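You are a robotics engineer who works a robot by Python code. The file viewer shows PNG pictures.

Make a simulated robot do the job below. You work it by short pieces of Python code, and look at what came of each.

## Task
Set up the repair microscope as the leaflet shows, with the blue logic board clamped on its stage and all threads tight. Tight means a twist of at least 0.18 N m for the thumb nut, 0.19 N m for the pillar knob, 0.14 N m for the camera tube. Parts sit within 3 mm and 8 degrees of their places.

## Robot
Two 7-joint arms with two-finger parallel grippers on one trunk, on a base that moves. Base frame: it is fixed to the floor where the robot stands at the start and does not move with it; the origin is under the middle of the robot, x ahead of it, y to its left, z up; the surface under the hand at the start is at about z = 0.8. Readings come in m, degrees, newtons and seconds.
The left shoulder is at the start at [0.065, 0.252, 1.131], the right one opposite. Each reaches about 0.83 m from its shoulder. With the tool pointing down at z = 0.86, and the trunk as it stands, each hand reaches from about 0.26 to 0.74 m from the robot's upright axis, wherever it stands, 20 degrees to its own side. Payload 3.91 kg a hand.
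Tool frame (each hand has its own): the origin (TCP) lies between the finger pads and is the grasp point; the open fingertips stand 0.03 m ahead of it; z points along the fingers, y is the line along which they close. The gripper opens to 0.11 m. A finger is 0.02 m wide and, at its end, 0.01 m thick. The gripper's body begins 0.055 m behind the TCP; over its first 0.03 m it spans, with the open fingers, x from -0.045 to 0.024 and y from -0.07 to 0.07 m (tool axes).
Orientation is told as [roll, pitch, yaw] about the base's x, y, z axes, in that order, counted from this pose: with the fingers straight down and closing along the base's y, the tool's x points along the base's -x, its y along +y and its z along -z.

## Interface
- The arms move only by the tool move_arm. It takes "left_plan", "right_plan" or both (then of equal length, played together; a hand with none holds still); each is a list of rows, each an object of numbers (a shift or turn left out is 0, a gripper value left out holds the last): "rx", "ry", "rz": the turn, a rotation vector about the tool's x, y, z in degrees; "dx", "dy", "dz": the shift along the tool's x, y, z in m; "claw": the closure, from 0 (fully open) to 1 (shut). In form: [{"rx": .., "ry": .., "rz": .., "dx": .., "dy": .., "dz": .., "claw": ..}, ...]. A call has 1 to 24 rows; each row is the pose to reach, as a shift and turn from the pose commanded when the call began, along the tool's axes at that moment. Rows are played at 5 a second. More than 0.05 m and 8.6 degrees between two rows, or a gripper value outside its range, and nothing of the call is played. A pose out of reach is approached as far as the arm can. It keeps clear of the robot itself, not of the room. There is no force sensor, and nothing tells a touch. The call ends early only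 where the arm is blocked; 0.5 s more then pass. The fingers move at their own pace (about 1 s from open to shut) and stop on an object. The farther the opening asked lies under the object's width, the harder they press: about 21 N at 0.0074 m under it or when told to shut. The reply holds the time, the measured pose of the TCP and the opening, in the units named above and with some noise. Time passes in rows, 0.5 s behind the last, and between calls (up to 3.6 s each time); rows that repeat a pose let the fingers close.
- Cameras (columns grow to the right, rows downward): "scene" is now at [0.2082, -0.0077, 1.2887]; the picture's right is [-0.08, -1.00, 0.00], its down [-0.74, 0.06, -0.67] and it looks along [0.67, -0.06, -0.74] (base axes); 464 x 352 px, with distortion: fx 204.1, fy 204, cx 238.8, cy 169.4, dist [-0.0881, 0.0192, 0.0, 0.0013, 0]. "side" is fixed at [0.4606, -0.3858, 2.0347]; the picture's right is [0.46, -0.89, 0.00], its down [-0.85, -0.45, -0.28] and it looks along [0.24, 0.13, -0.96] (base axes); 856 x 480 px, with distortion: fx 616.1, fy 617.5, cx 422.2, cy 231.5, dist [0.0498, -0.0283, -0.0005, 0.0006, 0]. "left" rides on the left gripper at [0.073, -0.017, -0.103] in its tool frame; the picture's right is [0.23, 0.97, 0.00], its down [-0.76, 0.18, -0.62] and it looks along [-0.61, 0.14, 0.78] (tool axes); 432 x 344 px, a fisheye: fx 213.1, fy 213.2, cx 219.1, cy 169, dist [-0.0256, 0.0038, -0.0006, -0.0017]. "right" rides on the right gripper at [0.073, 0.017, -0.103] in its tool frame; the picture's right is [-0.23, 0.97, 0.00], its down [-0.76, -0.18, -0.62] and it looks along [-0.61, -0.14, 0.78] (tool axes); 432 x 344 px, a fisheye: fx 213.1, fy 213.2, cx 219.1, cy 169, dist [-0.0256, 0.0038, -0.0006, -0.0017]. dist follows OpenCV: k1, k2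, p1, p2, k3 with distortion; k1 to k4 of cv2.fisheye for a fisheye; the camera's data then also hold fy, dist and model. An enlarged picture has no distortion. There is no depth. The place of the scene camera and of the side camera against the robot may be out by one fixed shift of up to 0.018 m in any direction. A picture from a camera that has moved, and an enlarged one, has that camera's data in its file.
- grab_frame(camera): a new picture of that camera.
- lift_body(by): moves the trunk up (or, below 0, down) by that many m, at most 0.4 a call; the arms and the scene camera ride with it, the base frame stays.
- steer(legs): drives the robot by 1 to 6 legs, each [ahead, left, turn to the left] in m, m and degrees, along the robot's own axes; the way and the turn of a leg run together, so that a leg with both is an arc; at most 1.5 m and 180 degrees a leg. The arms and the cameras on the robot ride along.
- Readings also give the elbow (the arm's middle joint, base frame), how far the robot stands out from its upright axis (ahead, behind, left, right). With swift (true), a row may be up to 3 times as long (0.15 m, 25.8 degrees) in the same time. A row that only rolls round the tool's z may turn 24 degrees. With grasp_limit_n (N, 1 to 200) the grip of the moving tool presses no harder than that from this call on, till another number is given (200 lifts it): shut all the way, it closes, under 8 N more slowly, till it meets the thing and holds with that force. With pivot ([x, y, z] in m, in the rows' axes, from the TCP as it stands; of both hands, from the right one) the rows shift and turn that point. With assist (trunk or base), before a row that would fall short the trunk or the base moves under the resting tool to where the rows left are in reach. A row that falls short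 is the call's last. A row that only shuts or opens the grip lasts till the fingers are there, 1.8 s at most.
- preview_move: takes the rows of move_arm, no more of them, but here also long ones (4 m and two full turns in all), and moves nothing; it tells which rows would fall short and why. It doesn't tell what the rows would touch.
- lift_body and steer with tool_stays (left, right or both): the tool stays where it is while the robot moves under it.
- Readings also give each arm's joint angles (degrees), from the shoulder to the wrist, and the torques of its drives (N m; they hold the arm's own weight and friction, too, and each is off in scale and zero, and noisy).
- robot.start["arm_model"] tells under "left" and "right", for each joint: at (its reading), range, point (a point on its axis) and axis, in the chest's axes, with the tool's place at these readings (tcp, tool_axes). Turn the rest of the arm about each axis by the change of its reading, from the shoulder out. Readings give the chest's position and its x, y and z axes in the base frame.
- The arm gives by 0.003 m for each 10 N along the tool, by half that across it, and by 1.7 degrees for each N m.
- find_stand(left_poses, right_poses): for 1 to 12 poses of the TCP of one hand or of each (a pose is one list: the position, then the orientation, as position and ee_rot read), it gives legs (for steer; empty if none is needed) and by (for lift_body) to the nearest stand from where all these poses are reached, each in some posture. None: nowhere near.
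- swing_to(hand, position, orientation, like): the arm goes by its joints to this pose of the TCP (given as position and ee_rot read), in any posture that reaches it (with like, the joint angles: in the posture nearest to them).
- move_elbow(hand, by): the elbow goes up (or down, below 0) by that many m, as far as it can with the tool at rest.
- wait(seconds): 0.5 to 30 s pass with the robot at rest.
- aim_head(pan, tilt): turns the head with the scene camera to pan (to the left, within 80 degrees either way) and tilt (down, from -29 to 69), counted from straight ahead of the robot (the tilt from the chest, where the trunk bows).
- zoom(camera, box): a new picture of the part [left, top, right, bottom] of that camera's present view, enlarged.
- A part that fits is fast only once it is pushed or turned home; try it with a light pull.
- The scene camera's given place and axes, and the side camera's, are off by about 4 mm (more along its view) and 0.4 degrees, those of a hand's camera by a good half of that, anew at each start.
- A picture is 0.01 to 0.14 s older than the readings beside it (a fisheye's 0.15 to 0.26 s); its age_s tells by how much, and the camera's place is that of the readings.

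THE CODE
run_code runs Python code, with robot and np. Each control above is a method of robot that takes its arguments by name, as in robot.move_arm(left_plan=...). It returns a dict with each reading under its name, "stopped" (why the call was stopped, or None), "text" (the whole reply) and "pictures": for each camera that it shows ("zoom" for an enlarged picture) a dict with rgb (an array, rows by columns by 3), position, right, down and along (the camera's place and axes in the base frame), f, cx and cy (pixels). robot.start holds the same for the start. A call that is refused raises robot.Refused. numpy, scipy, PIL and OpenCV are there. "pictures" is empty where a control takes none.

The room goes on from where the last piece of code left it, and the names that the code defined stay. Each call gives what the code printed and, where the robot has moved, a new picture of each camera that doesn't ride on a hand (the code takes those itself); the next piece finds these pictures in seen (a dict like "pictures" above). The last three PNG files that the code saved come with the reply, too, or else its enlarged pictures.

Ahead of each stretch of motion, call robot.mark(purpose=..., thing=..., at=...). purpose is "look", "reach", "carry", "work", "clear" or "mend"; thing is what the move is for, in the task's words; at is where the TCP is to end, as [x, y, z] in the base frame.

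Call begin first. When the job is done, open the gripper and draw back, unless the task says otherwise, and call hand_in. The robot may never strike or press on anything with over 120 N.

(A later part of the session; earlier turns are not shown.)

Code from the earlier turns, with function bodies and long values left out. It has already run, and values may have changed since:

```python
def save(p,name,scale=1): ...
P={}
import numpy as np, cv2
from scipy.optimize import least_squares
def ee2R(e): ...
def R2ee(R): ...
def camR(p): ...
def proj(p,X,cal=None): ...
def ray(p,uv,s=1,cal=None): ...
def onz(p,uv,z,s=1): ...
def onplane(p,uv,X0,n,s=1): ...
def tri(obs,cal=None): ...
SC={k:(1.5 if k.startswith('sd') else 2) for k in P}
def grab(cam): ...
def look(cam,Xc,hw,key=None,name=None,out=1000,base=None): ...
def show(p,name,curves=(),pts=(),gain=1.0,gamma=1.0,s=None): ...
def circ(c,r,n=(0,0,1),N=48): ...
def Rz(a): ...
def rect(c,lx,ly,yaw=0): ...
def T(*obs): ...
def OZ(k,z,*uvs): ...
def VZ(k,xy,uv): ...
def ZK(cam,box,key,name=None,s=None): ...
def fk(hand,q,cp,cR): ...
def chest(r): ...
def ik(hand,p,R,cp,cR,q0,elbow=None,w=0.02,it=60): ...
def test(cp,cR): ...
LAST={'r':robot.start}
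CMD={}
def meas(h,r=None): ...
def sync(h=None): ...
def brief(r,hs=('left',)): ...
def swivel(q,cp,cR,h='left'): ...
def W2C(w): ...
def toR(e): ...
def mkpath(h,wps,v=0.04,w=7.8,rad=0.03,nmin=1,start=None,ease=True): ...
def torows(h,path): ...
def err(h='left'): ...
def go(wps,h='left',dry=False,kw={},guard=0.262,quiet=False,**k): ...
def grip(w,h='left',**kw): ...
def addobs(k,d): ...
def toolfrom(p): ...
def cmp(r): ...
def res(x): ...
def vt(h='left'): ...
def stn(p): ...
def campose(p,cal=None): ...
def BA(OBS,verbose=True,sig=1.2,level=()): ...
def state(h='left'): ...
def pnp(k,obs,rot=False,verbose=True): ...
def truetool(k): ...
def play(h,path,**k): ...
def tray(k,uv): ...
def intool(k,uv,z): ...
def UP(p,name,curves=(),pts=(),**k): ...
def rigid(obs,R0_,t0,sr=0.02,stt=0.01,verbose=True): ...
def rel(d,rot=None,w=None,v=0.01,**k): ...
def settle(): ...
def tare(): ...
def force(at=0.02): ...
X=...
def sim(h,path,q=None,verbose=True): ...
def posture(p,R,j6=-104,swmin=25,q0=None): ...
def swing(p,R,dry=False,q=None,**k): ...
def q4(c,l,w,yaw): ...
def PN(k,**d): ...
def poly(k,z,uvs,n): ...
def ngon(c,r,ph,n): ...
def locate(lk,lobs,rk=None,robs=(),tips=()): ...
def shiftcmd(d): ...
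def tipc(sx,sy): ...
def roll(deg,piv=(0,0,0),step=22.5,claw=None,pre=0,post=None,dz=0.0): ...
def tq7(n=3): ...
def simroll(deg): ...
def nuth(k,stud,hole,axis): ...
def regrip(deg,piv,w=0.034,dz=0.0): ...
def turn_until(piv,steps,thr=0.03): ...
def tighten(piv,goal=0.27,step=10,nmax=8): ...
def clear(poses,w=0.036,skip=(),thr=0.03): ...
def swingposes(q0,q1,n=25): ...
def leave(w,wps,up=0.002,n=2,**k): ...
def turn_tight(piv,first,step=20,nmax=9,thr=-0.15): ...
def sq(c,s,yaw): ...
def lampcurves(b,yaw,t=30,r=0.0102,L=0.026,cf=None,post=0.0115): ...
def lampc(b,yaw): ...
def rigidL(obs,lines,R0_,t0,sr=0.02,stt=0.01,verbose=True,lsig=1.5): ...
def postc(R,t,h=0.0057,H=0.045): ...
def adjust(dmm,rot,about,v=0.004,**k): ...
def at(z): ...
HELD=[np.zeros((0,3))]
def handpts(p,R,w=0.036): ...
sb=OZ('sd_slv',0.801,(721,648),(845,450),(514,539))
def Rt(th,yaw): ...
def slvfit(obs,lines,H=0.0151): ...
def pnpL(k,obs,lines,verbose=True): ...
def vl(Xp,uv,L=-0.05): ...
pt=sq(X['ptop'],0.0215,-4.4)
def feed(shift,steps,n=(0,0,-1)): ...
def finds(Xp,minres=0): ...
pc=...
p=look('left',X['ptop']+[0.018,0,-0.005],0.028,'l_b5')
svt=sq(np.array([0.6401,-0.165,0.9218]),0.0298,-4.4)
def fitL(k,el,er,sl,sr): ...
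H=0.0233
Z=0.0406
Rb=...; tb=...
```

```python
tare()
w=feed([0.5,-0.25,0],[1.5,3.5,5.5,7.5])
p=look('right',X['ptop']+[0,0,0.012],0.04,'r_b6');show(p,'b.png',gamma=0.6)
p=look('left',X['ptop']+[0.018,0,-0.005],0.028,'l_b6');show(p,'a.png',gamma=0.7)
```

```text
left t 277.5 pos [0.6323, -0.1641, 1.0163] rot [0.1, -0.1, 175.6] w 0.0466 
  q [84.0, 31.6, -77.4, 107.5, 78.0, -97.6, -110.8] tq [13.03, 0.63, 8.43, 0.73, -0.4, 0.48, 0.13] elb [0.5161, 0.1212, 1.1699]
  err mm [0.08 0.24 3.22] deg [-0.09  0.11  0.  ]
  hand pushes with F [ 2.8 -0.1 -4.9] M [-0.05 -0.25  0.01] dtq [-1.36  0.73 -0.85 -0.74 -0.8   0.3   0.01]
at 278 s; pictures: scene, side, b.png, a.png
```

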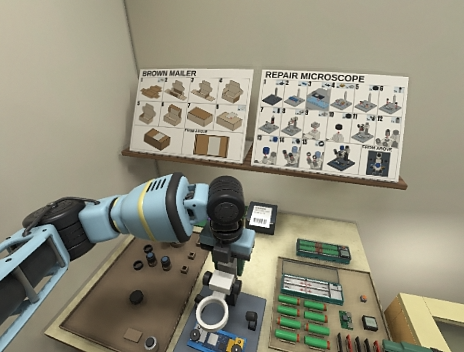

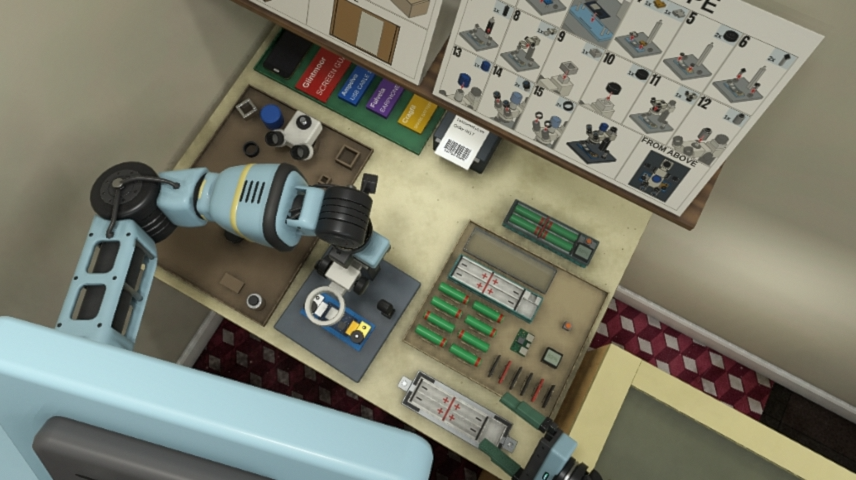

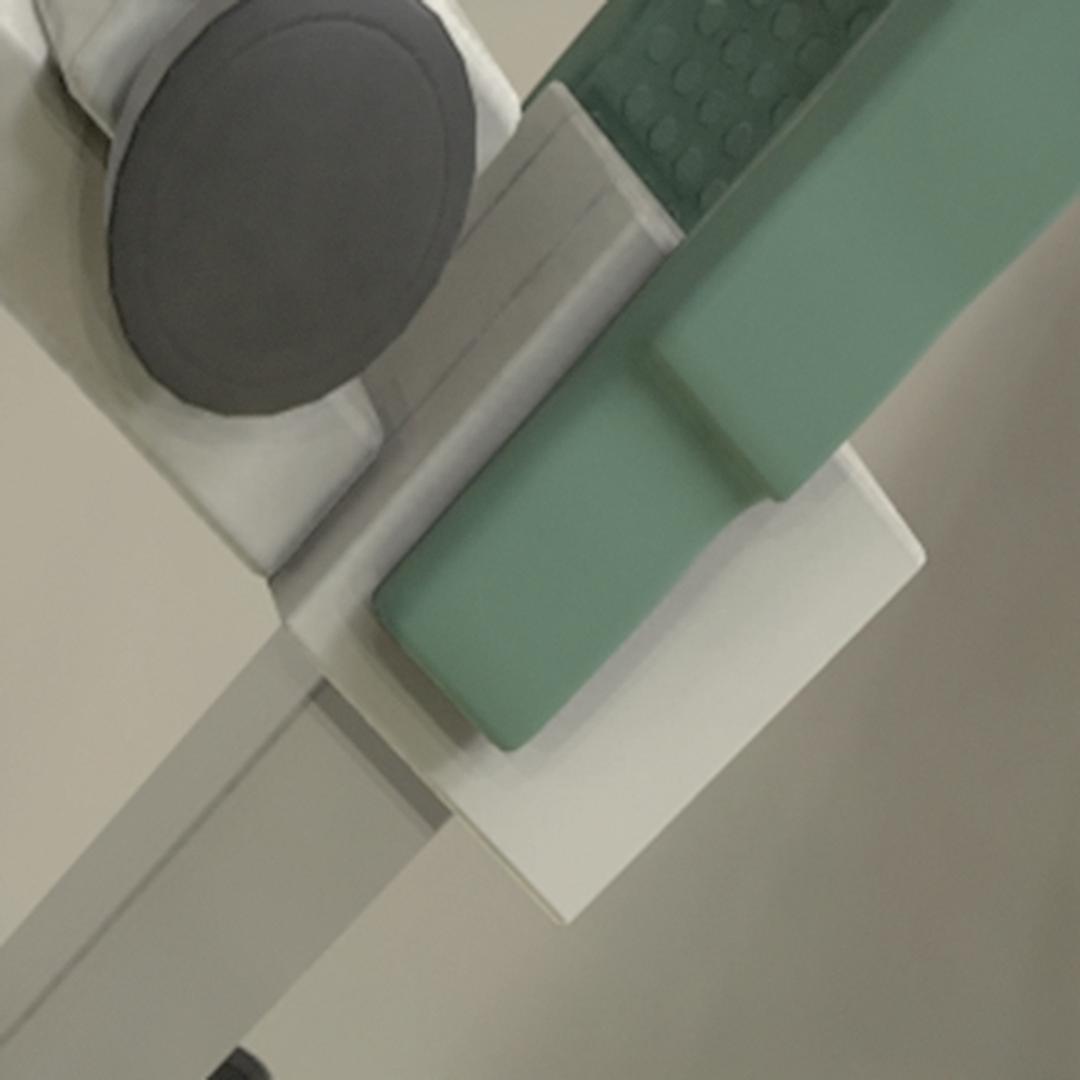

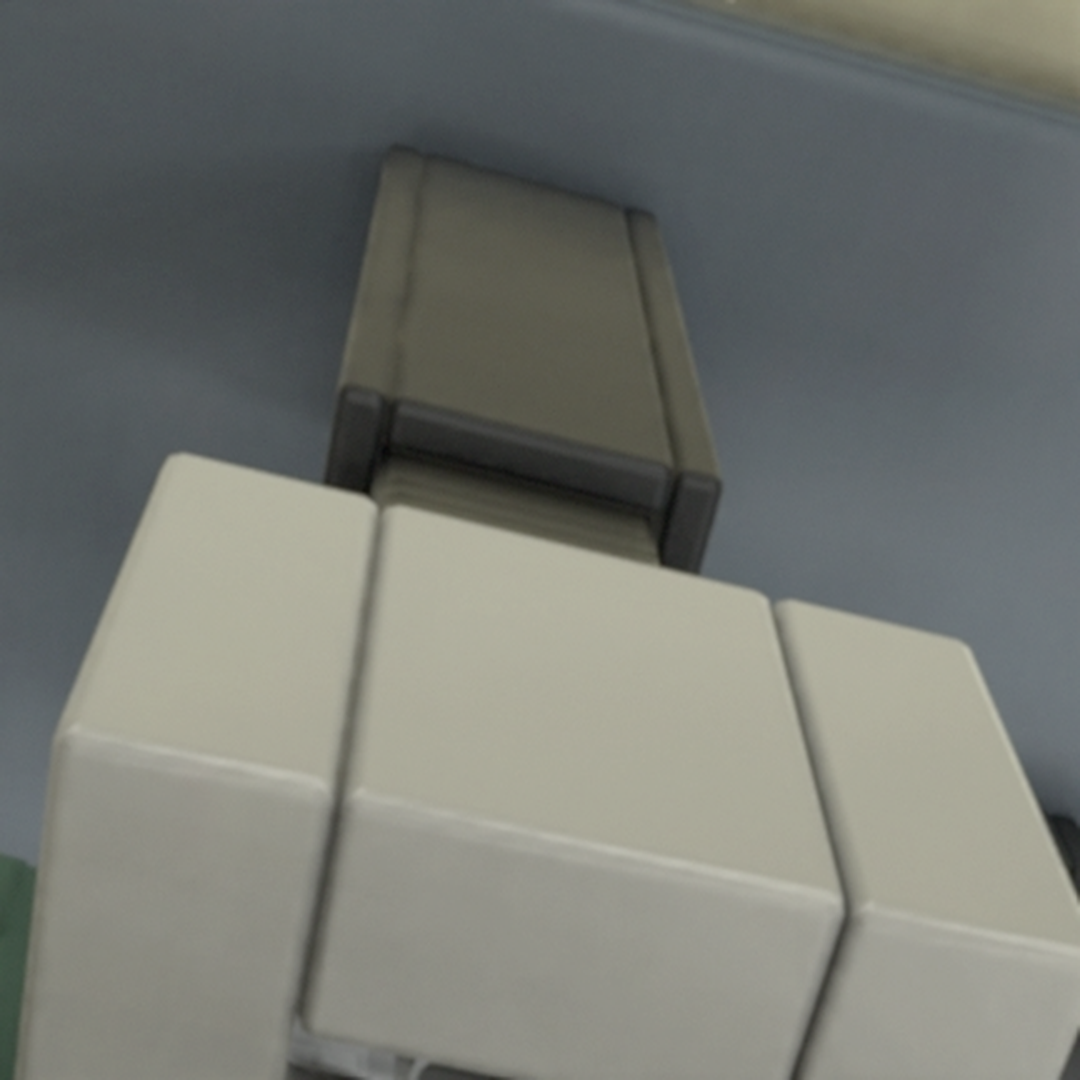

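```python
w=feed([-0.6,0,0],[-1.5,-1.5,0,1.5])
p=look('right',X['ptop']+[0,0,0.012],0.04,'r_b7');show(p,'b.png',gamma=0.6)
```

```text
left t 278.4 pos [0.6327, -0.1637, 1.0148] rot [0.2, -0.1, 175.6] w 0.0466 
  q [83.9, 31.7, -77.4, 107.7, 77.8, -97.5, -110.9] tq [14.68, 0.97, 9.44, 0.72, -0.34, 0.4, 0.16] elb [0.5185, 0.1229, 1.1688]
  err mm [1.08 0.64 3.22] deg [-0.19  0.12  0.  ]
  hand pushes with F [ 3.   0.7 -1.4] M [-0.14 -0.14  0.04] dtq [ 0.29  1.07  0.16 -0.75 -0.74  0.22  0.04]
at 278 s; pictures: scene, side, b.png
```

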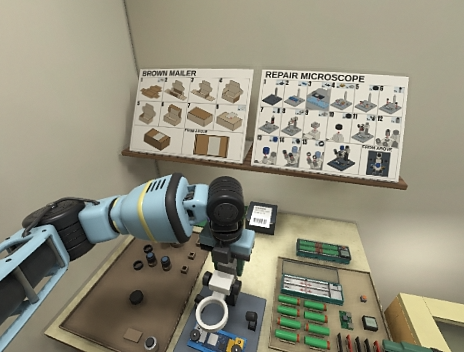

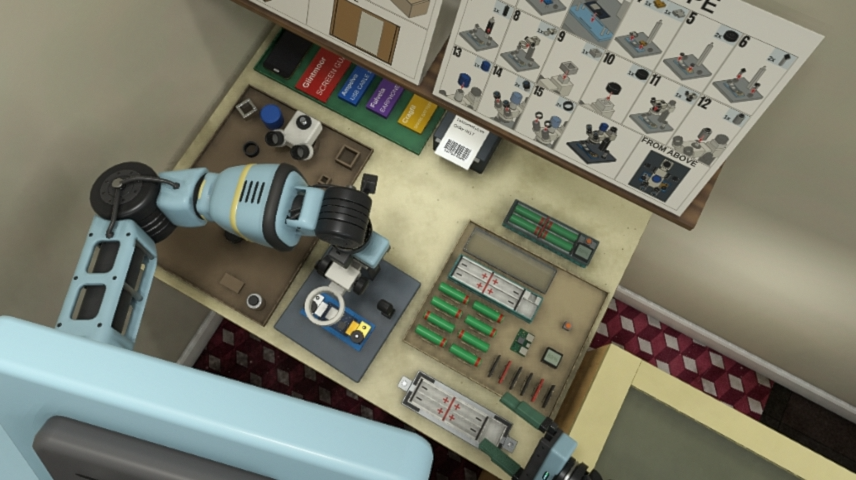

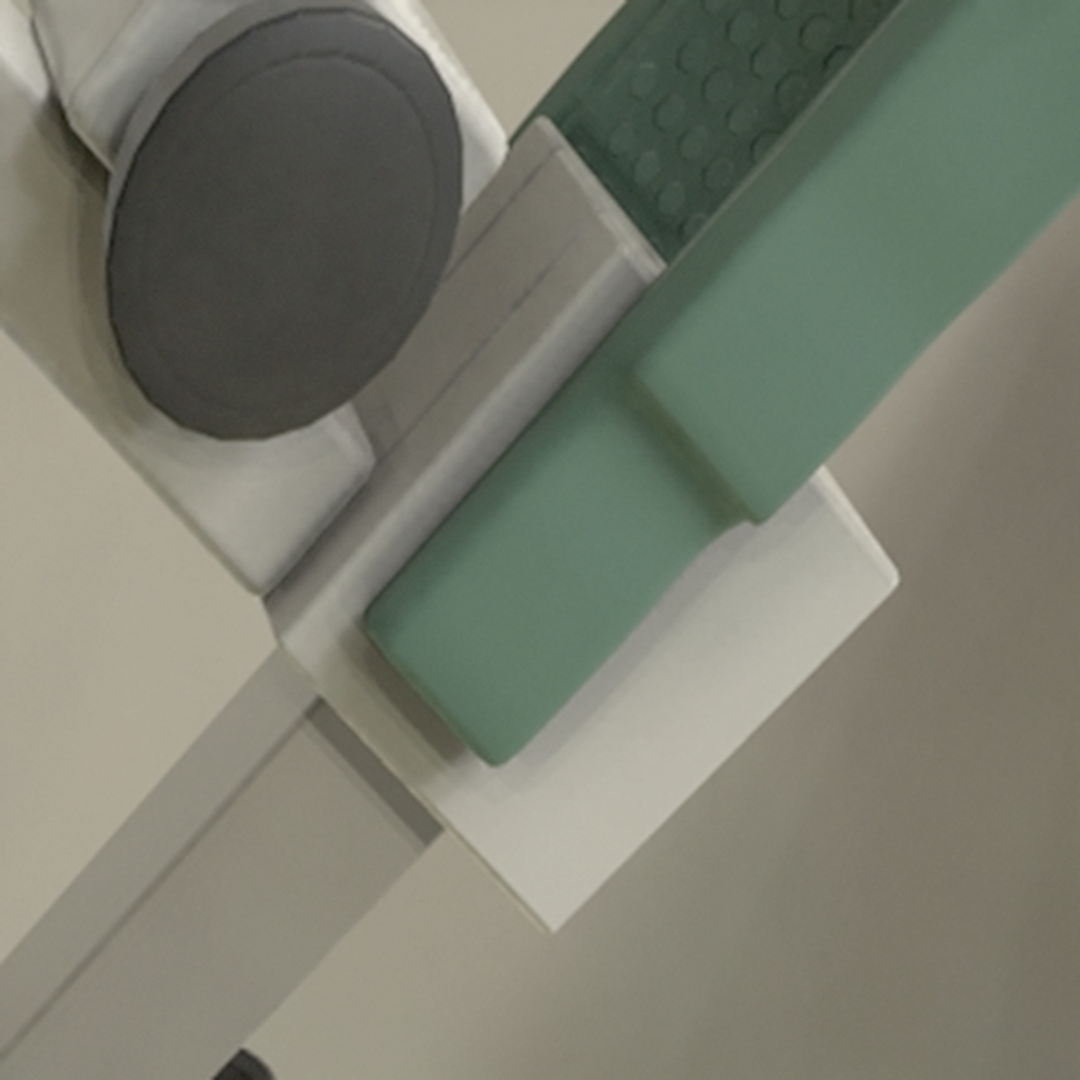

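```python
rel([-0.4,0,-16],v=0.006);w=force()
if w[2]>-6:
    rel([0,0,-36],v=0.009,quiet=True);tare();rel([0,0,-4.5],v=0.003);force()
p=look('right',np.array([0.6,-0.165,0.94]),0.07,'r_b8');UP(p,'b.png',gamma=0.6)
p=look('side',(0.83,0.235,0.81),0.04,'sd_col');show(p,'a.png',gamma=0.7)
```

```text
left t 279.5 pos [0.6317, -0.1638, 0.9974] rot [0.0, 0.3, 175.6] w 0.0466 
  q [82.3, 31.8, -78.4, 107.4, 75.8, -96.0, -111.1] tq [14.33, 0.2, 9.26, 1.48, 0.16, 0.16, 0.15] elb [0.5143, 0.1199, 1.1621]
  err mm [0.48 0.54 1.82] deg [-0.02 -0.3  -0.  ]
  hand pushes with F [ 0.2  0.3 -0.4] M [ 0.01 -0.17  0.03] dtq [-0.06  0.3  -0.02  0.01 -0.24 -0.02  0.03]
left t 281.8 pos [0.6317, -0.1649, 0.961] rot [0.0, 0.2, 175.6] w 0.0466 
  q [79.0, 31.5, -80.5, 105.4, 72.1, -92.8, -112.5] tq [11.3, 0.88, 6.94, 0.09, -0.52, 0.57, 0.17] elb [0.5094, 0.1189, 1.1446]
  err mm [ 0.48 -0.56  5.92] deg [-0.02 -0.2  -0.  ]
  hand pushes with F [  3.3  -1.6 -10.9] M [ 0.25 -0.11  0.06] dtq [-3.27 -0.03 -2.76 -1.64 -0.76  0.3   0.06]
at 282 s; pictures: scene, side, b.png, a.png
```

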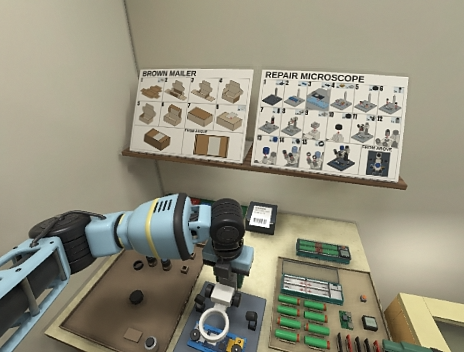

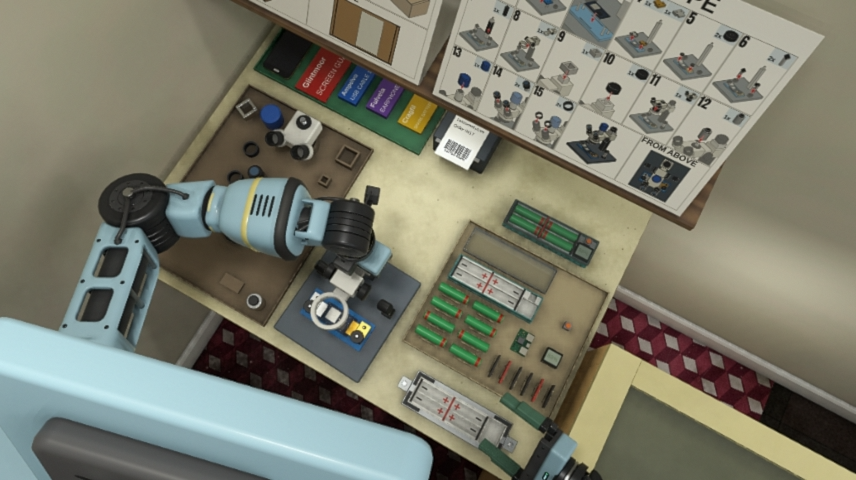

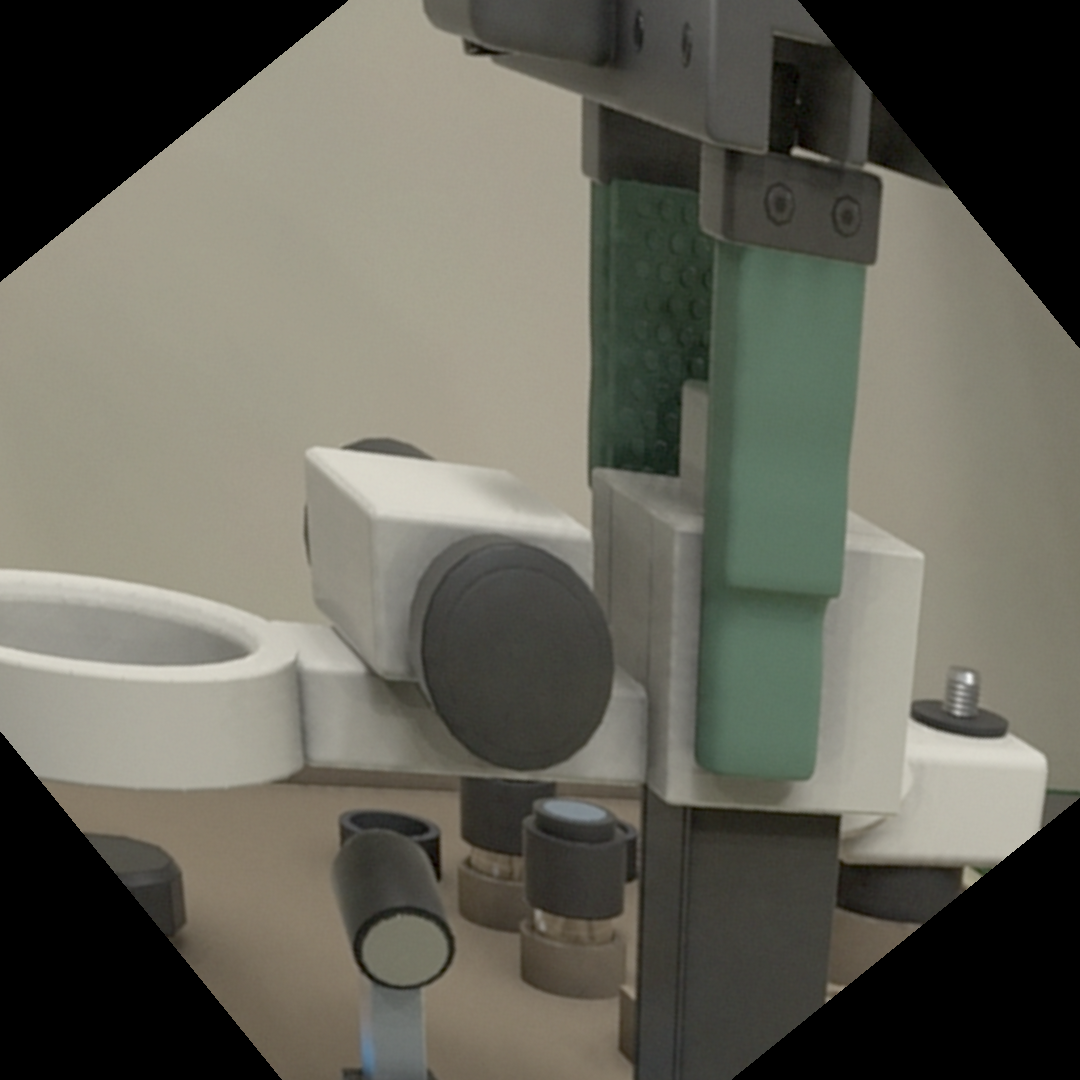

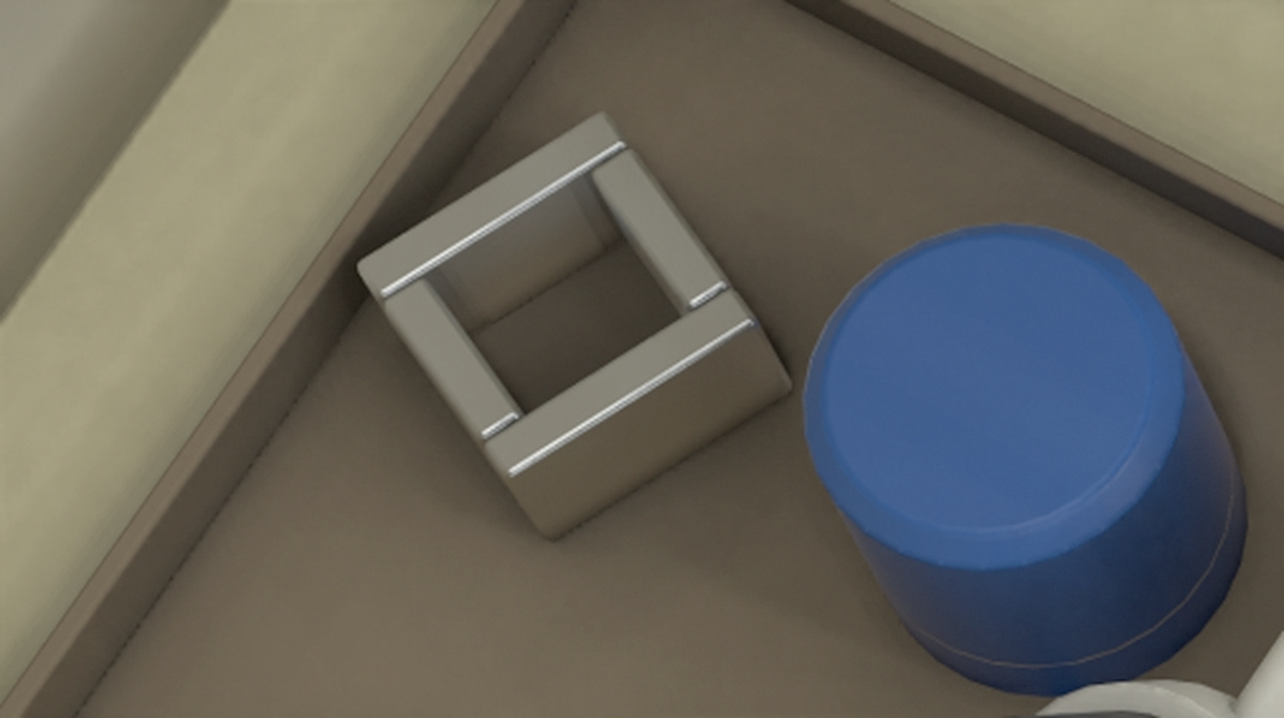

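```python
bt=OZ('sd_col',0.801,(794,386),(552,543));print(bt,np.linalg.norm(bt[0]-bt[1]),VZ('sd_col',bt[0],(757,323)),VZ('sd_col',bt[1],(507,478)))
for z in(0.817,0.818):
    c=OZ('sd_col',z,(604,110),(757,323),(507,478),(356,268));print(c.round(4),c.mean(0),[np.linalg.norm(c[i]-c[i-1]).round(4) for i in range(4)],np.degrees(np.arctan2(*(c[0]+c[3]-c[1]-c[2])[[1,0]])),np.degrees(np.arctan2(*(c[0]+c[1]-c[2]-c[3])[[1,0]])))
print('cam',OZ('sd_col',0.837,(985,380)),OZ('sd_col',0.801,(1248,515),(1060,693)))
```

```text
[[0.8379 0.2223 0.801 ]
 [0.8073 0.2368 0.801 ]] 0.03389700452488298 (0.8173, 0.22) (0.8185, 0.49)
[[0.853  0.2532 0.817 ]
 [0.8378 0.2226 0.817 ]
 [0.8073 0.2379 0.817 ]
 [0.822  0.268  0.817 ]] [0.83   0.2454 0.817 ] [np.float64(0.0343), np.float64(0.0342), np.float64(0.0341), np.float64(0.0336)] 63.787113873238816 -26.1102238805376
[[0.8526 0.2527 0.818 ]
 [0.8375 0.2221 0.818 ]
 [0.807  0.2374 0.818 ]
 [0.8217 0.2675 0.818 ]] [0.8297 0.2449 0.818 ] [np.float64(0.0343), np.float64(0.0341), np.float64(0.0341), np.float64(0.0335)] 63.7871138732387 -26.110223880537635
cam [[0.8375 0.1855 0.837 ]] [[0.8485 0.1659 0.801 ]
 [0.8186 0.1736 0.801 ]]
at 282 s; pictures: none, as the robot has not moved
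```

```python
r=LAST['r']
print(robot.start['chest position'],robot.start['chest axes']);print(r['chest position'],r['chest axes'])
print(r['text'])
print('rim',OZ('sd_col',0.801,(365,300),(575,0),(80,712),(790,0),(1284,255)).round(4))
X['col']=np.array([0.8299,0.2452,0.8175])
def Rf2(th,yaw): return Rt(th,yaw)@Rz(180)
cp,cR=chest(r)
for th in(0,15,25,30,35):
    R_=Rf2(th,63.9);tcp=X['col']-[0,0,0.009]-0.024*R_[:,2]
    q,e,a_,el=ik('left',tcp,R_,cp,cR,[60,30,-60,40,60,-60,-100]);print(th,q.round(),round(e,4),el.round(3))
print(robot.find_stand(left_poses=[[0.83,0.245,0.834,0,0,-116.1]]))
```

```text
[0.0479, -0.0004, 1.1402] [[0.8887, 0.0, -0.4586], [0.0, 1.0, 0.0], [0.4586, 0.0, 0.8887]]
[0.2089, -0.2812, 1.2527] [[0.9839, 0.0004, -0.1786], [-0.0004, 1.0, 0.0], [0.1786, 0.0001, 0.9839]]
time: 281.8
left_position: [0.6317, -0.1649, 0.961]
left_ee_rot: [0.0, 0.2, 175.6]
left_width: 0.0466
left_joint angles: [79.0, 31.5, -80.5, 105.4, 72.1, -92.8, -112.5]
left_joint torques: [11.3, 0.88, 6.94, 0.09, -0.52, 0.57, 0.17]
left_elbow: [0.5094, 0.1189, 1.1446]
right_position: [0.4887, -0.5196, 0.9508]
right_ee_rot: [71.7, 38.4, -21.5]
right_width: 0.1101
right_joint angles: [7.0, 78.6, -39.6, 118.7, -19.5, 38.4, -170.1]
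right_joint torques: [5.48, 9.9, 4.85, 6.92, 0.43, 0.54, -0.01]
right_elbow: [0.2488, -0.8559, 1.1626]
left joints allow a turn about the tool's z of: [60.0, -290.0]
trunk travel left (down, up): [-0.501, 0.013]
robot x, y, heading: [0.2155, -0.2824, -0.1]
stands out: [0.518, 0.28, 0.466, 0.648]
chest position: [0.2089, -0.2812, 1.2527]
chest axes: [[0.9839, 0.0004, -0.1786], [-0.0004, 1.0, 0.0], [0.1786, 0.0001, 0.9839]]
head pan, tilt: [12.0, 30.0]
rim [[0.8238 0.2734 0.801 ]
 [0.869  0.2724 0.801 ]
 [0.763  0.2744 0.801 ]
 [0.881  0.2496 0.801 ]
 [0.8795 0.1797 0.801 ]]
0 [  75.   30.  -61.   17.   65.  -75. -132.] 0.0608 [0.508 0.113 1.133]
15 [  74.   27.  -68.   17.   60.  -63. -123.] 0.0229 [0.511 0.098 1.125]
25 [  74.   23.  -67.   12.   50.  -55. -117.] 0.0004 [0.519 0.074 1.12 ]
30 [  71.   29.  -70.   28.   43.  -58. -105.] 0.0 [0.5   0.107 1.109]
35 [ 70.  31. -73.  34.  37. -59. -97.] 0.0 [0.492 0.115 1.103]
{'stopped': None, 'text': 'legs: [[0.075, 0.075, 0.0]]\nby: -0.2', 'legs': [[0.075, 0.075, 0.0]], 'by': -0.2, 'pictures': {}}
at 282 s; pictures: scene, side
```

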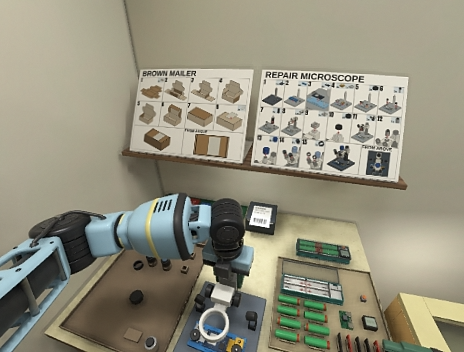

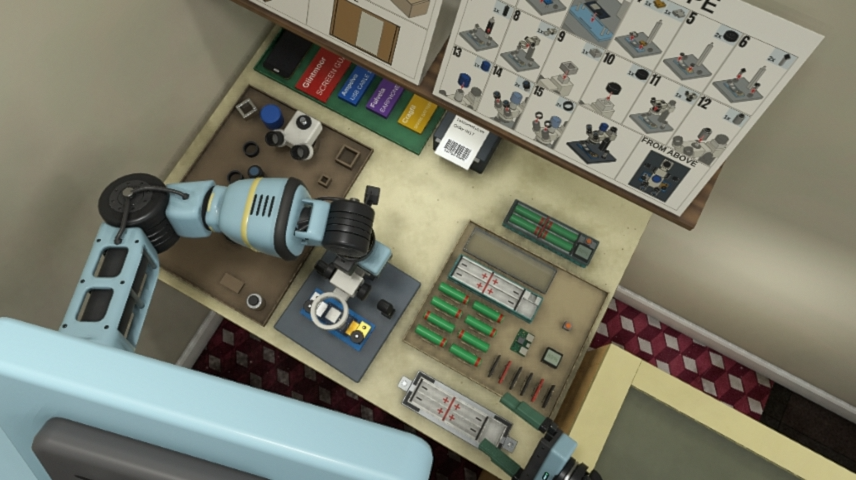

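```python
p=look('side',(0.805,0.115,0.865),0.06,'sd_hd');show(p,'a.png',gamma=0.8)
print(finds((0.80,0.095,0.87))[:12]);print(finds((0.8375,0.1855,0.83))[:12])
show(P['l_hd1'],'b.png',gamma=0.7);show(P['r_b1'],'c.png',gamma=0.7)
```

```text
[(np.float64(3.8), 'sd_hd'), (np.float64(2.54), 'sd_a'), (np.float64(2.01), 'r_lamp'), (np.float64(2.0), 'r_slv'), (np.float64(1.91), 'l_hd1'), (np.float64(1.42), 'l_hd0'), (np.float64(1.32), 'sc_a'), (np.float64(1.28), 'sd_sh'), (np.float64(1.24), 'r_b1'), (np.float64(1.08), 'r_b8'), (np.float64(0.99), 'r_a6'), (np.float64(0.47), 'sd_full')]
[(np.float64(5.51), 'sd_col'), (np.float64(3.58), 'sd_hd'), (np.float64(2.39), 'sd_a'), (np.float64(1.79), 'r_r'), (np.float64(1.78), 'r_lamp'), (np.float64(1.77), 'r_slv'), (np.float64(1.21), 'sc_a'), (np.float64(1.2), 'sd_sh'), (np.float64(1.1), 'r_b1'), (np.float64(0.96), 'r_b8'), (np.float64(0.88), 'r_a6'), (np.float64(0.45), 'sd_full')]
at 282 s; pictures: a.png, b.png, c.png
```

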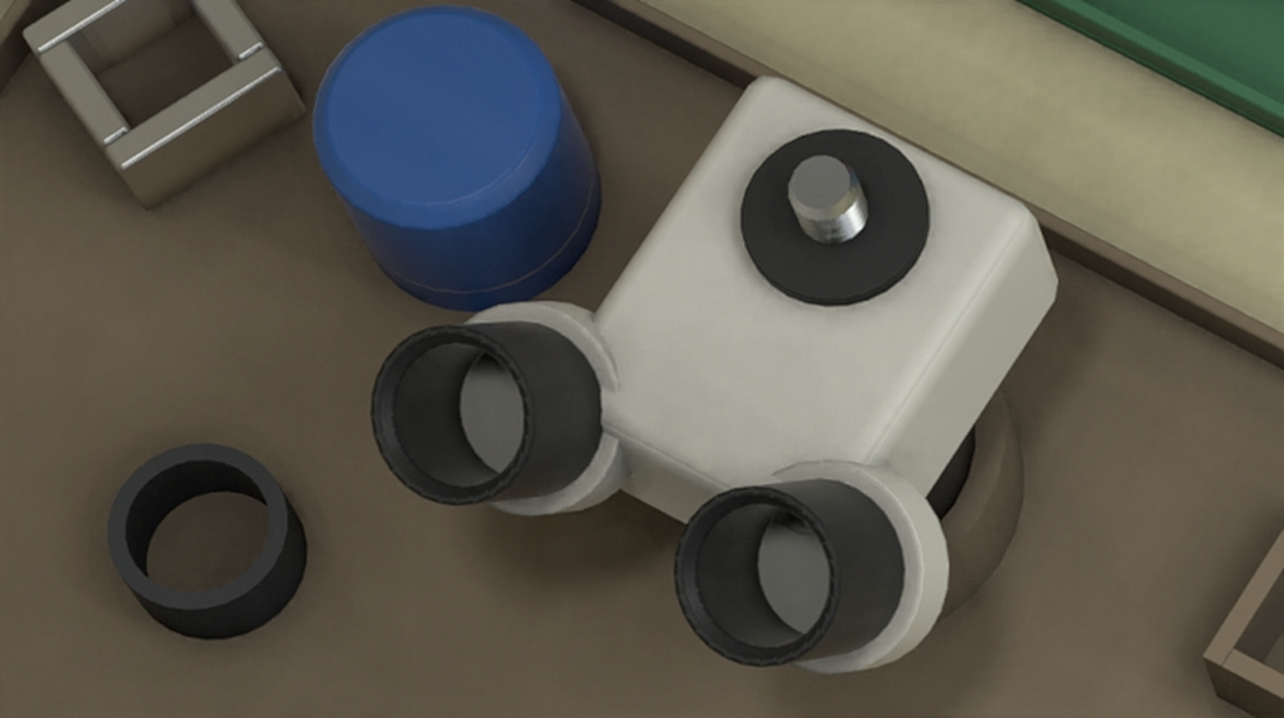

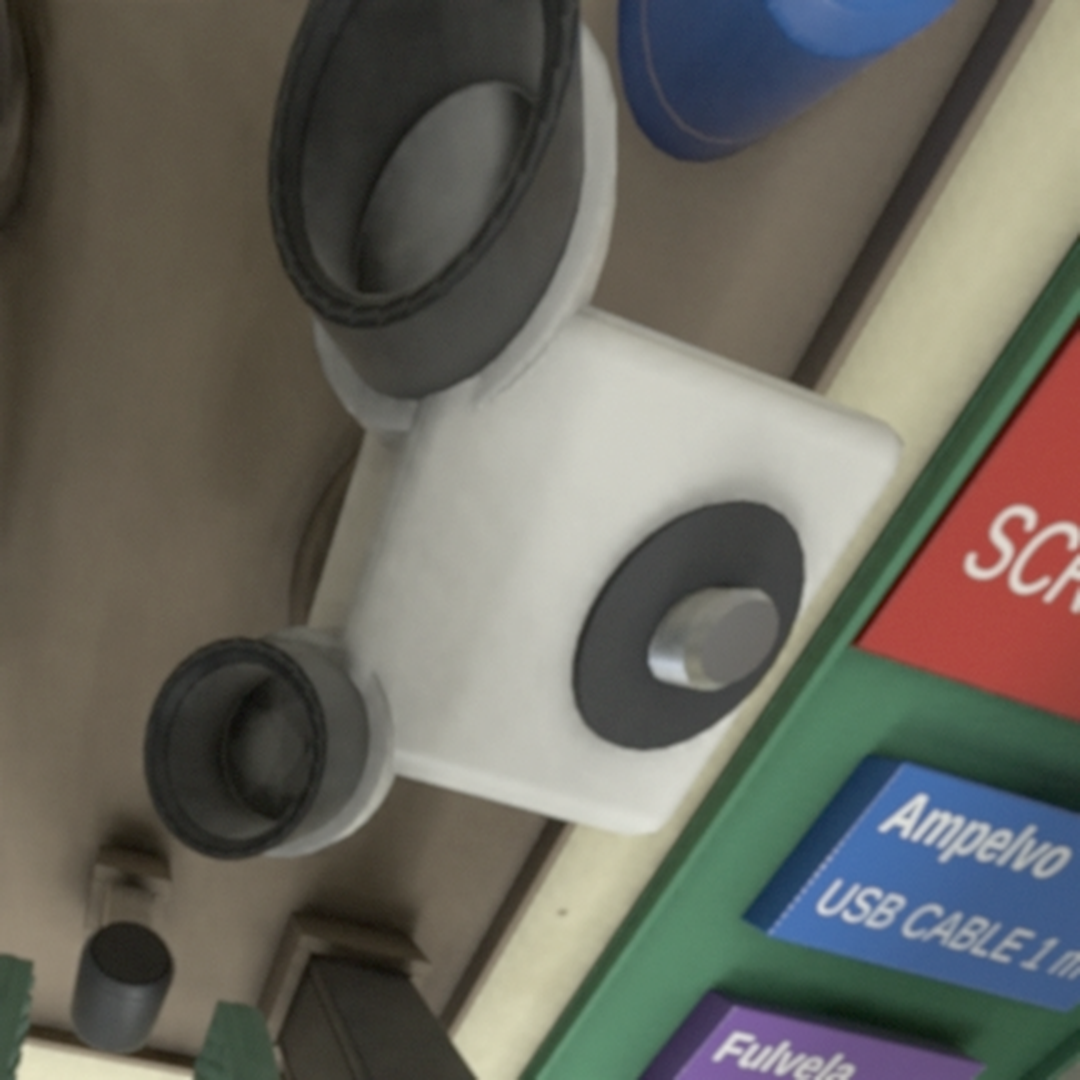

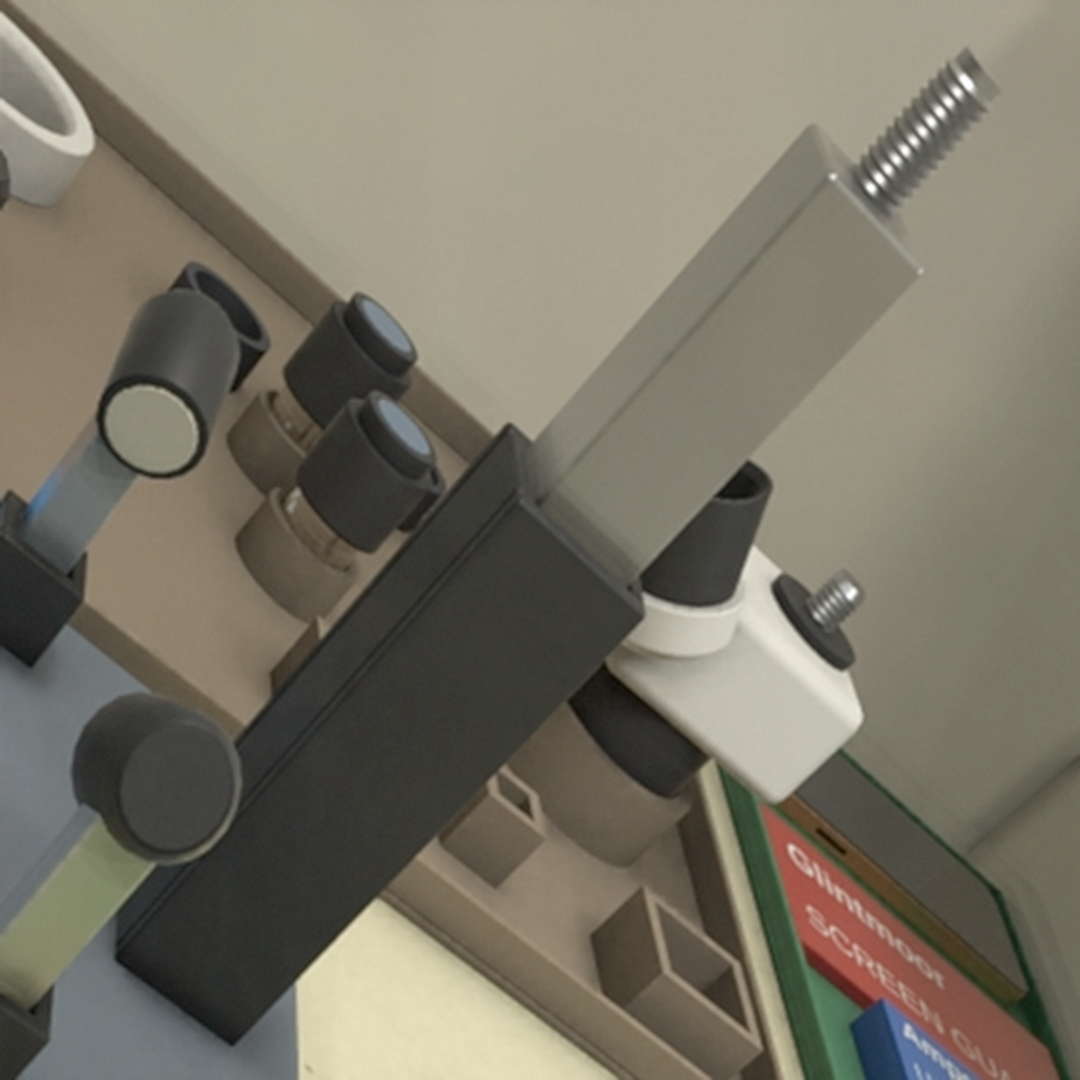

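```python
P['l_hd1']['st']=P['l_x2']['st']
pnp('r_b1',[(pt[3],(815,123)),(pt[2],(835,177)),(pt[1],(923,272)),(sb[0],(659,1043)) ][:3])
hs=T(('sd_hd',820,180),('l_hd1',737,637),('r_b1',853,580));hd=T(('sd_hd',834,214),('l_hd1',688,625))
mR=T(('sd_hd',755,576),('l_hd1',235,748));mL=OZ('sd_hd',mR[2],(452,415))[0];print(mL,np.linalg.norm(mL-mR),np.degrees(np.arctan2(*(mL-mR)[[1,0]])))
T(('sd_hd',1022,207),('l_hd1',660,828));T(('sd_hd',765,76),('l_hd1',900,440));T(('sd_hd',1059,290),('r_b1',776,804))
def circfit(obs,c0,r0,n0,fixn=False):
    """obs: (key,uv) on the rim of a circle"""
    def res(x):
        n=np.array(n0,float)+[x[4],x[5],0];n/=np.linalg.norm(n);o=[]
        for k,uv in obs:
            q=(proj(P[k],circ(c0+x[:3],r0+x[3],n,180))+.5)*SC[k]-.5;a,b=q[:-1],q[1:];t=np.clip(((uv-a)*(b-a)).sum(1)/((b-a)**2).sum(1),0,1);dd=a+t[:,None]*(b-a)-uv;i=np.argmin((dd**2).sum(1))
            o.append(np.linalg.norm(dd[i])*np.sign(np.cross((b-a)[i],dd[i])))
        return np.r_[np.array(o)/1.5,x[:3]/0.01,x[3]/0.003,x[4:]/(1e-5 if fixn else 0.2)]
    r=least_squares(res,np.zeros(6),x_scale=1e-3);x=r.x;n=np.array(n0,float)+[x[4],x[5],0];n/=np.linalg.norm(n)
    print('circle',(c0+x[:3]).round(4),'r',round(r0+x[3],4),'n',n.round(3),'tilt',np.degrees(np.arccos(n[2])).round(1),'res',(r.fun[:-6]*1.5).round(1));return c0+x[:3],r0+x[3],n
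import warnings;warnings.filterwarnings('ignore')
cR_,rR_,nR_=circfit([('sd_hd',np.array(u)) for u in[(675,570),(757,486),(835,580),(760,666),(700,510),(812,510),(700,638),(815,642)]]+[('l_hd1',np.array(u)) for u in[(143,755),(238,637),(328,745),(225,860),(172,672),(300,668),(168,828),(297,828)]],mR,0.0155,[-0.5,0,0.866])
```

```text
pnp r_b1 [-1.87 -1.81 -0.37] [-0.01  0.    0.01] res [-2.1 -0.6 -1.3 -1.9  3.3  2.7]
[0.8398 0.0962 0.8868] [0.52 0.45 0.17]
[0.8408 0.0971 0.872 ] [0.15 0.15]
[0.7729 0.0684 0.8883] [0.26 0.26]
[0.7741 0.1283 0.8883] 0.059878397443561215 88.83902530723712
[0.8569 0.0694 0.8713] [0.42 0.42]
[0.8594 0.123  0.8669] [0.24 0.24]
[0.8573 0.0679 0.8403] [0.08 0.08]
circle [0.7723 0.0674 0.8903] r 0.0147 n [-0.477  0.036  0.878] tilt 28.6 res [-0.7  0.1  3.3 -1.4  0.7 -1.3 -1.1 -1.1  0.6 -0.  -1.3 -0.1  0.6  1.6  1.3 -1.2]
at 282 s; pictures: none, as the robot has not moved
```

```python
def boxd(Q,lo,hi): return np.linalg.norm(np.maximum(np.maximum(np.array(lo)-Q,Q-np.array(hi)),0),axis=1)
def cyld(Q,r,z0,z1): return np.hypot(np.maximum(np.hypot(Q[:,0],Q[:,1])-r,0),np.maximum(np.maximum(z0-Q[:,2],Q[:,2]-z1),0))
def handd(p,R,w,Pw):
    Q=(Pw-p)@R;A=Q.copy();A[:,1]=np.abs(A[:,1])
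    D={'finger':np.minimum(boxd(A,[-.01,w/2,.009],[.01,w/2+.01,.03]),boxd(A,[-.0105,w/2,-.055],[.0105,w/2+.016,.009])),'body':boxd(Q,[-.024,-.07,-.125],[.024,.07,-.055]),'box':boxd(Q,[-.045,-.022,-.13],[-.024,.022,-.068]),
       'wrist':np.minimum(cyld(Q,.046,-.16,-.112),cyld(Q,.057,-.245,-.15)),'cam':boxd(Q,[.04,-.045,-.14],[.105,.008,-.085])}
    k=min(D,key=lambda k:D[k].min());return float(D[k].min()),k
def cylp(c,r,L,n=(0,0,1),cap=True):
    n=np.array(n,float);n/=np.linalg.norm(n);o=[circ(np.array(c)-n*s,r,n,24) for s in np.linspace(0,L,max(2,int(L/0.004)+1))]
    if cap: o+=[circ(c,r*f,n,16) for f in(0.01,0.35,0.7)]
    return np.vstack(o)
def boxp(c,lx,ly,lz,yaw):
    g=lambda L:np.linspace(-L/2,L/2,max(2,int(L/0.004)+1));o=np.array([[x,y,z-lz/2] for x in g(lx) for y in g(ly) for z in g(lz)]);return o@Rz(yaw).T+c
nT=np.array([-0.5,0.011,0.866])
HEADP=np.vstack([boxp([0.823,0.0965,0.8695],0.072,0.055,0.03,-1.3),cylp([0.8398,0.0965,0.8868],0.005,0.015),cylp([0.8405,0.0965,0.872],0.0155,0.003)]+[np.vstack([cylp(m,0.015,0.028,nT),cylp(np.array(m)-nT*0.027,0.0195,0.01,nT)]) for m in([0.7723,0.0677,0.8895],[0.7737,0.1277,0.8895])]+[cylp([0.82,0.0965,0.84],0.024,0.039)])
CL={'head':HEADP,'bluecam':cylp([0.8375,0.1855,0.837],0.0218,0.036),'eyeL':cylp(X['eyeL'],0.015,0.047),'eyeR':cylp(X['eyeR'],0.015,0.047),'cup1':cylp([0.7565,0.1915,0.8155],0.016,0.014),'cup2':cylp([0.685,0.185,0.8155],0.016,0.014),
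 'rimL':np.array([[x,0.2734-(x-0.82)*0.02+dy,0.81] for x in np.arange(0.45,0.885,0.003) for dy in(0,0.003)]),'rimB':np.array([[0.881+(y-0.25)*0.02,y,0.81] for y in np.arange(-0.03,0.275,0.003)]),
 'wall':np.array([[x,0.345,z] for x in np.arange(0.3,1.0,0.02) for z in np.arange(0.8,1.3,0.02)]),'shelf':np.array([[0.875,y,z] for y in np.arange(-0.5,0.35,0.01) for z in(1.115,1.145)]),
 'floor':np.array([[x,y,0.801] for x in np.arange(0.45,0.885,0.004) for y in np.arange(-0.03,0.275,0.004)]),
 'knob':cylp([0.58,0.117,0.823],0.019,0.02),'tube':cylp([0.481,0.003,0.844],0.0155,0.042),
 'pillar':np.vstack([cylp(X['stud'],0.005,0.021),boxp(X['ptop'],0.022,0.022,0.16,-4.4)]),'lampL':cylp([0.596,-0.0895,0.89],0.015,0.07),'lampR':cylp([0.584,-0.2327,0.89],0.015,0.07)}
ux=Rz(-4.4)@[1,0,0];pc0=np.array([0.6401,-0.165,0])
CL['arm']=np.vstack([boxp(pc0+[0,0,0.963],0.047,0.047,0.041,-4.4),boxp(pc0-ux*0.0555+[0,0,0.96],0.037,0.085,0.038,-4.4),cylp(pc0-ux*0.1135+[0,0,0.938],0.032,0.016,cap=False)])
def clr(poses,w,skip=(),thr=0.02):
    out={}
    for i,q in enumerate(poses):
        ww=(1-q[2])*0.11 if (w is None) else w
        for k,Pw in CL.items():
            if k in skip: continue
            if np.linalg.norm(Pw-q[0],axis=1).min()>0.3: continue
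            d,part=handd(q[0],q[1],ww,Pw)
            if d<out.get(k,(thr*1000,))[0]/1000: out[k]=(round(d*1000,1),part,i)
    print('clr',out);return out
show(P['sd_hd'],'a.png',[circ([0.8375,0.1855,0.837],0.0195),circ([0.8375,0.1855,0.834],0.0218),circ([0.8375,0.1855,0.801],0.0218)],pts=HEADP[::37],gamma=0.8)
u=np.array([np.cos(np.radians(63.9)),np.sin(np.radians(63.9)),0])
for th in(28,30,32):
    R_=Rf2(th,63.9);tip=X['col']+u*0.007;tip[2]=0.8035+0.01*np.sin(np.radians(th));tcp=tip-0.03*R_[:,2]
    q,e,a_,el=ik('left',tcp,R_,cp,cR,[60,30,-60,40,60,-60,-100]);print(th,q.round(),round(e,4),el.round(3));clr([(tcp,R_),(tcp-0.03*R_[:,2],R_)],0.046)
```

```text
28 [  72.   27.  -69.   23.   46.  -58. -110.] 0.0 [0.506 0.098 1.115]
clr {'bluecam': (7.3, 'finger', 0), 'rimL': (2.4, 'finger', 0), 'rimB': (14.7, 'finger', 0), 'floor': (2.6, 'finger', 0)}
30 [  72.   29.  -70.   27.   43.  -58. -106.] 0.0 [0.501 0.107 1.111]
clr {'head': (18.9, 'box', 0), 'bluecam': (6.0, 'finger', 0), 'rimL': (2.9, 'finger', 0), 'rimB': (15.0, 'finger', 0), 'floor': (2.5, 'finger', 0)}
32 [  71.   30.  -71.   30.   41.  -59. -102.] 0.0 [0.497 0.112 1.109]
clr {'head': (14.0, 'wrist', 0), 'bluecam': (4.7, 'finger', 0), 'rimL': (3.5, 'finger', 0), 'rimB': (15.2, 'finger', 0), 'floor': (2.5, 'finger', 0)}
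at 282 s; pictures: a.png
```

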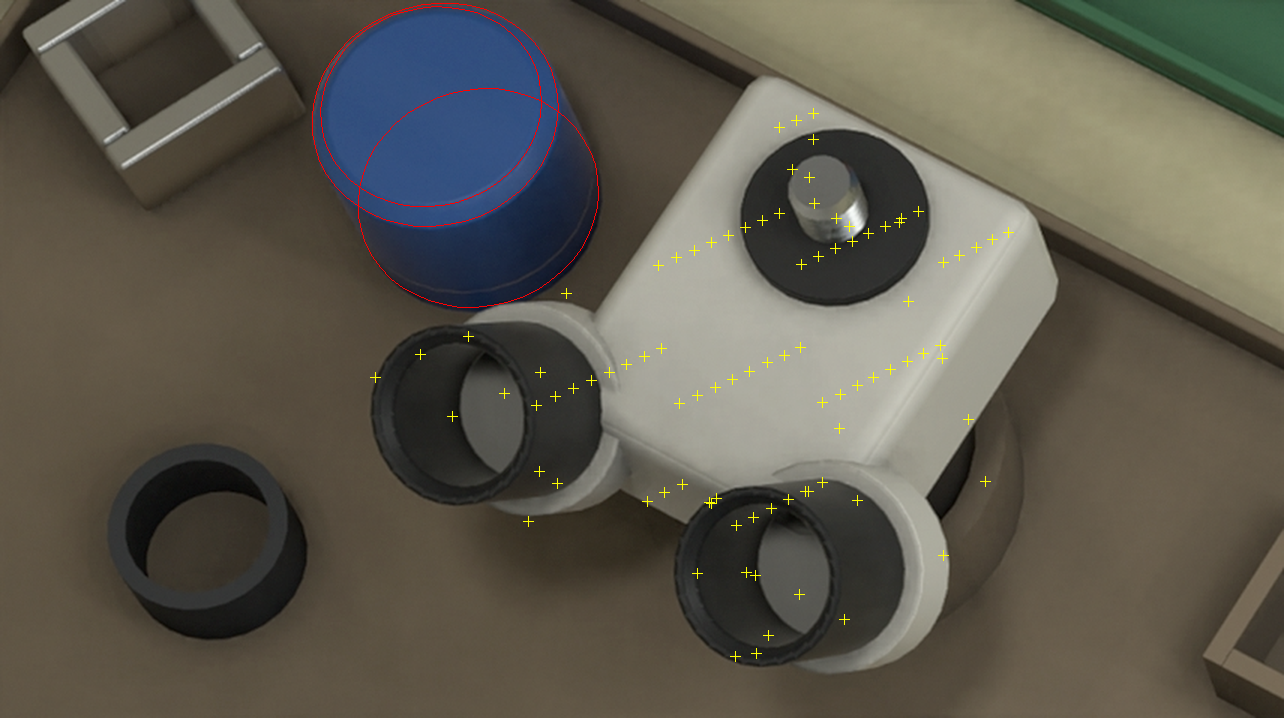

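```python
HELD[0]=np.zeros((0,3))
Rc=Rf2(30,63.9);tip=X['col']+u*0.0062;tip[2]=0.8085;gc=tip-0.03*Rc[:,2]
p0,R=CMD['left']
path=leave(0.06,[(p0+[0,0,0.085],None),((0.70,-0.04,1.045),Rf2(12,15),0.044),((0.79,0.17,0.96),Rf2(30,58)),(gc+[-0.004,-0.008,0.045],Rc),(gc+[-0.002,-0.004,0.03],Rc,None,0.01)],up=0.003,rad=0.025)
sim('left',path);clr(path[2:],None)
print(robot.preview_move(left_plan=torows('left',path+[(gc,Rc,0.6)]))['text'])
```

```text
sim left rows 19 err 0.0000 elbow ymax 0.212 zmin 1.129 end [0.491 0.14  1.129] q [  74.   35.  -78.   40.   48.  -64. -100.] j6 -99..-64 j7 -112..-91 j2min 31
clr {'pillar': (11.3, 'finger', 2), 'arm': (6.5, 'finger', 0), 'bluecam': (17.1, 'finger', 16)}
every row is in reach
at 282 s; pictures: scene, side
```

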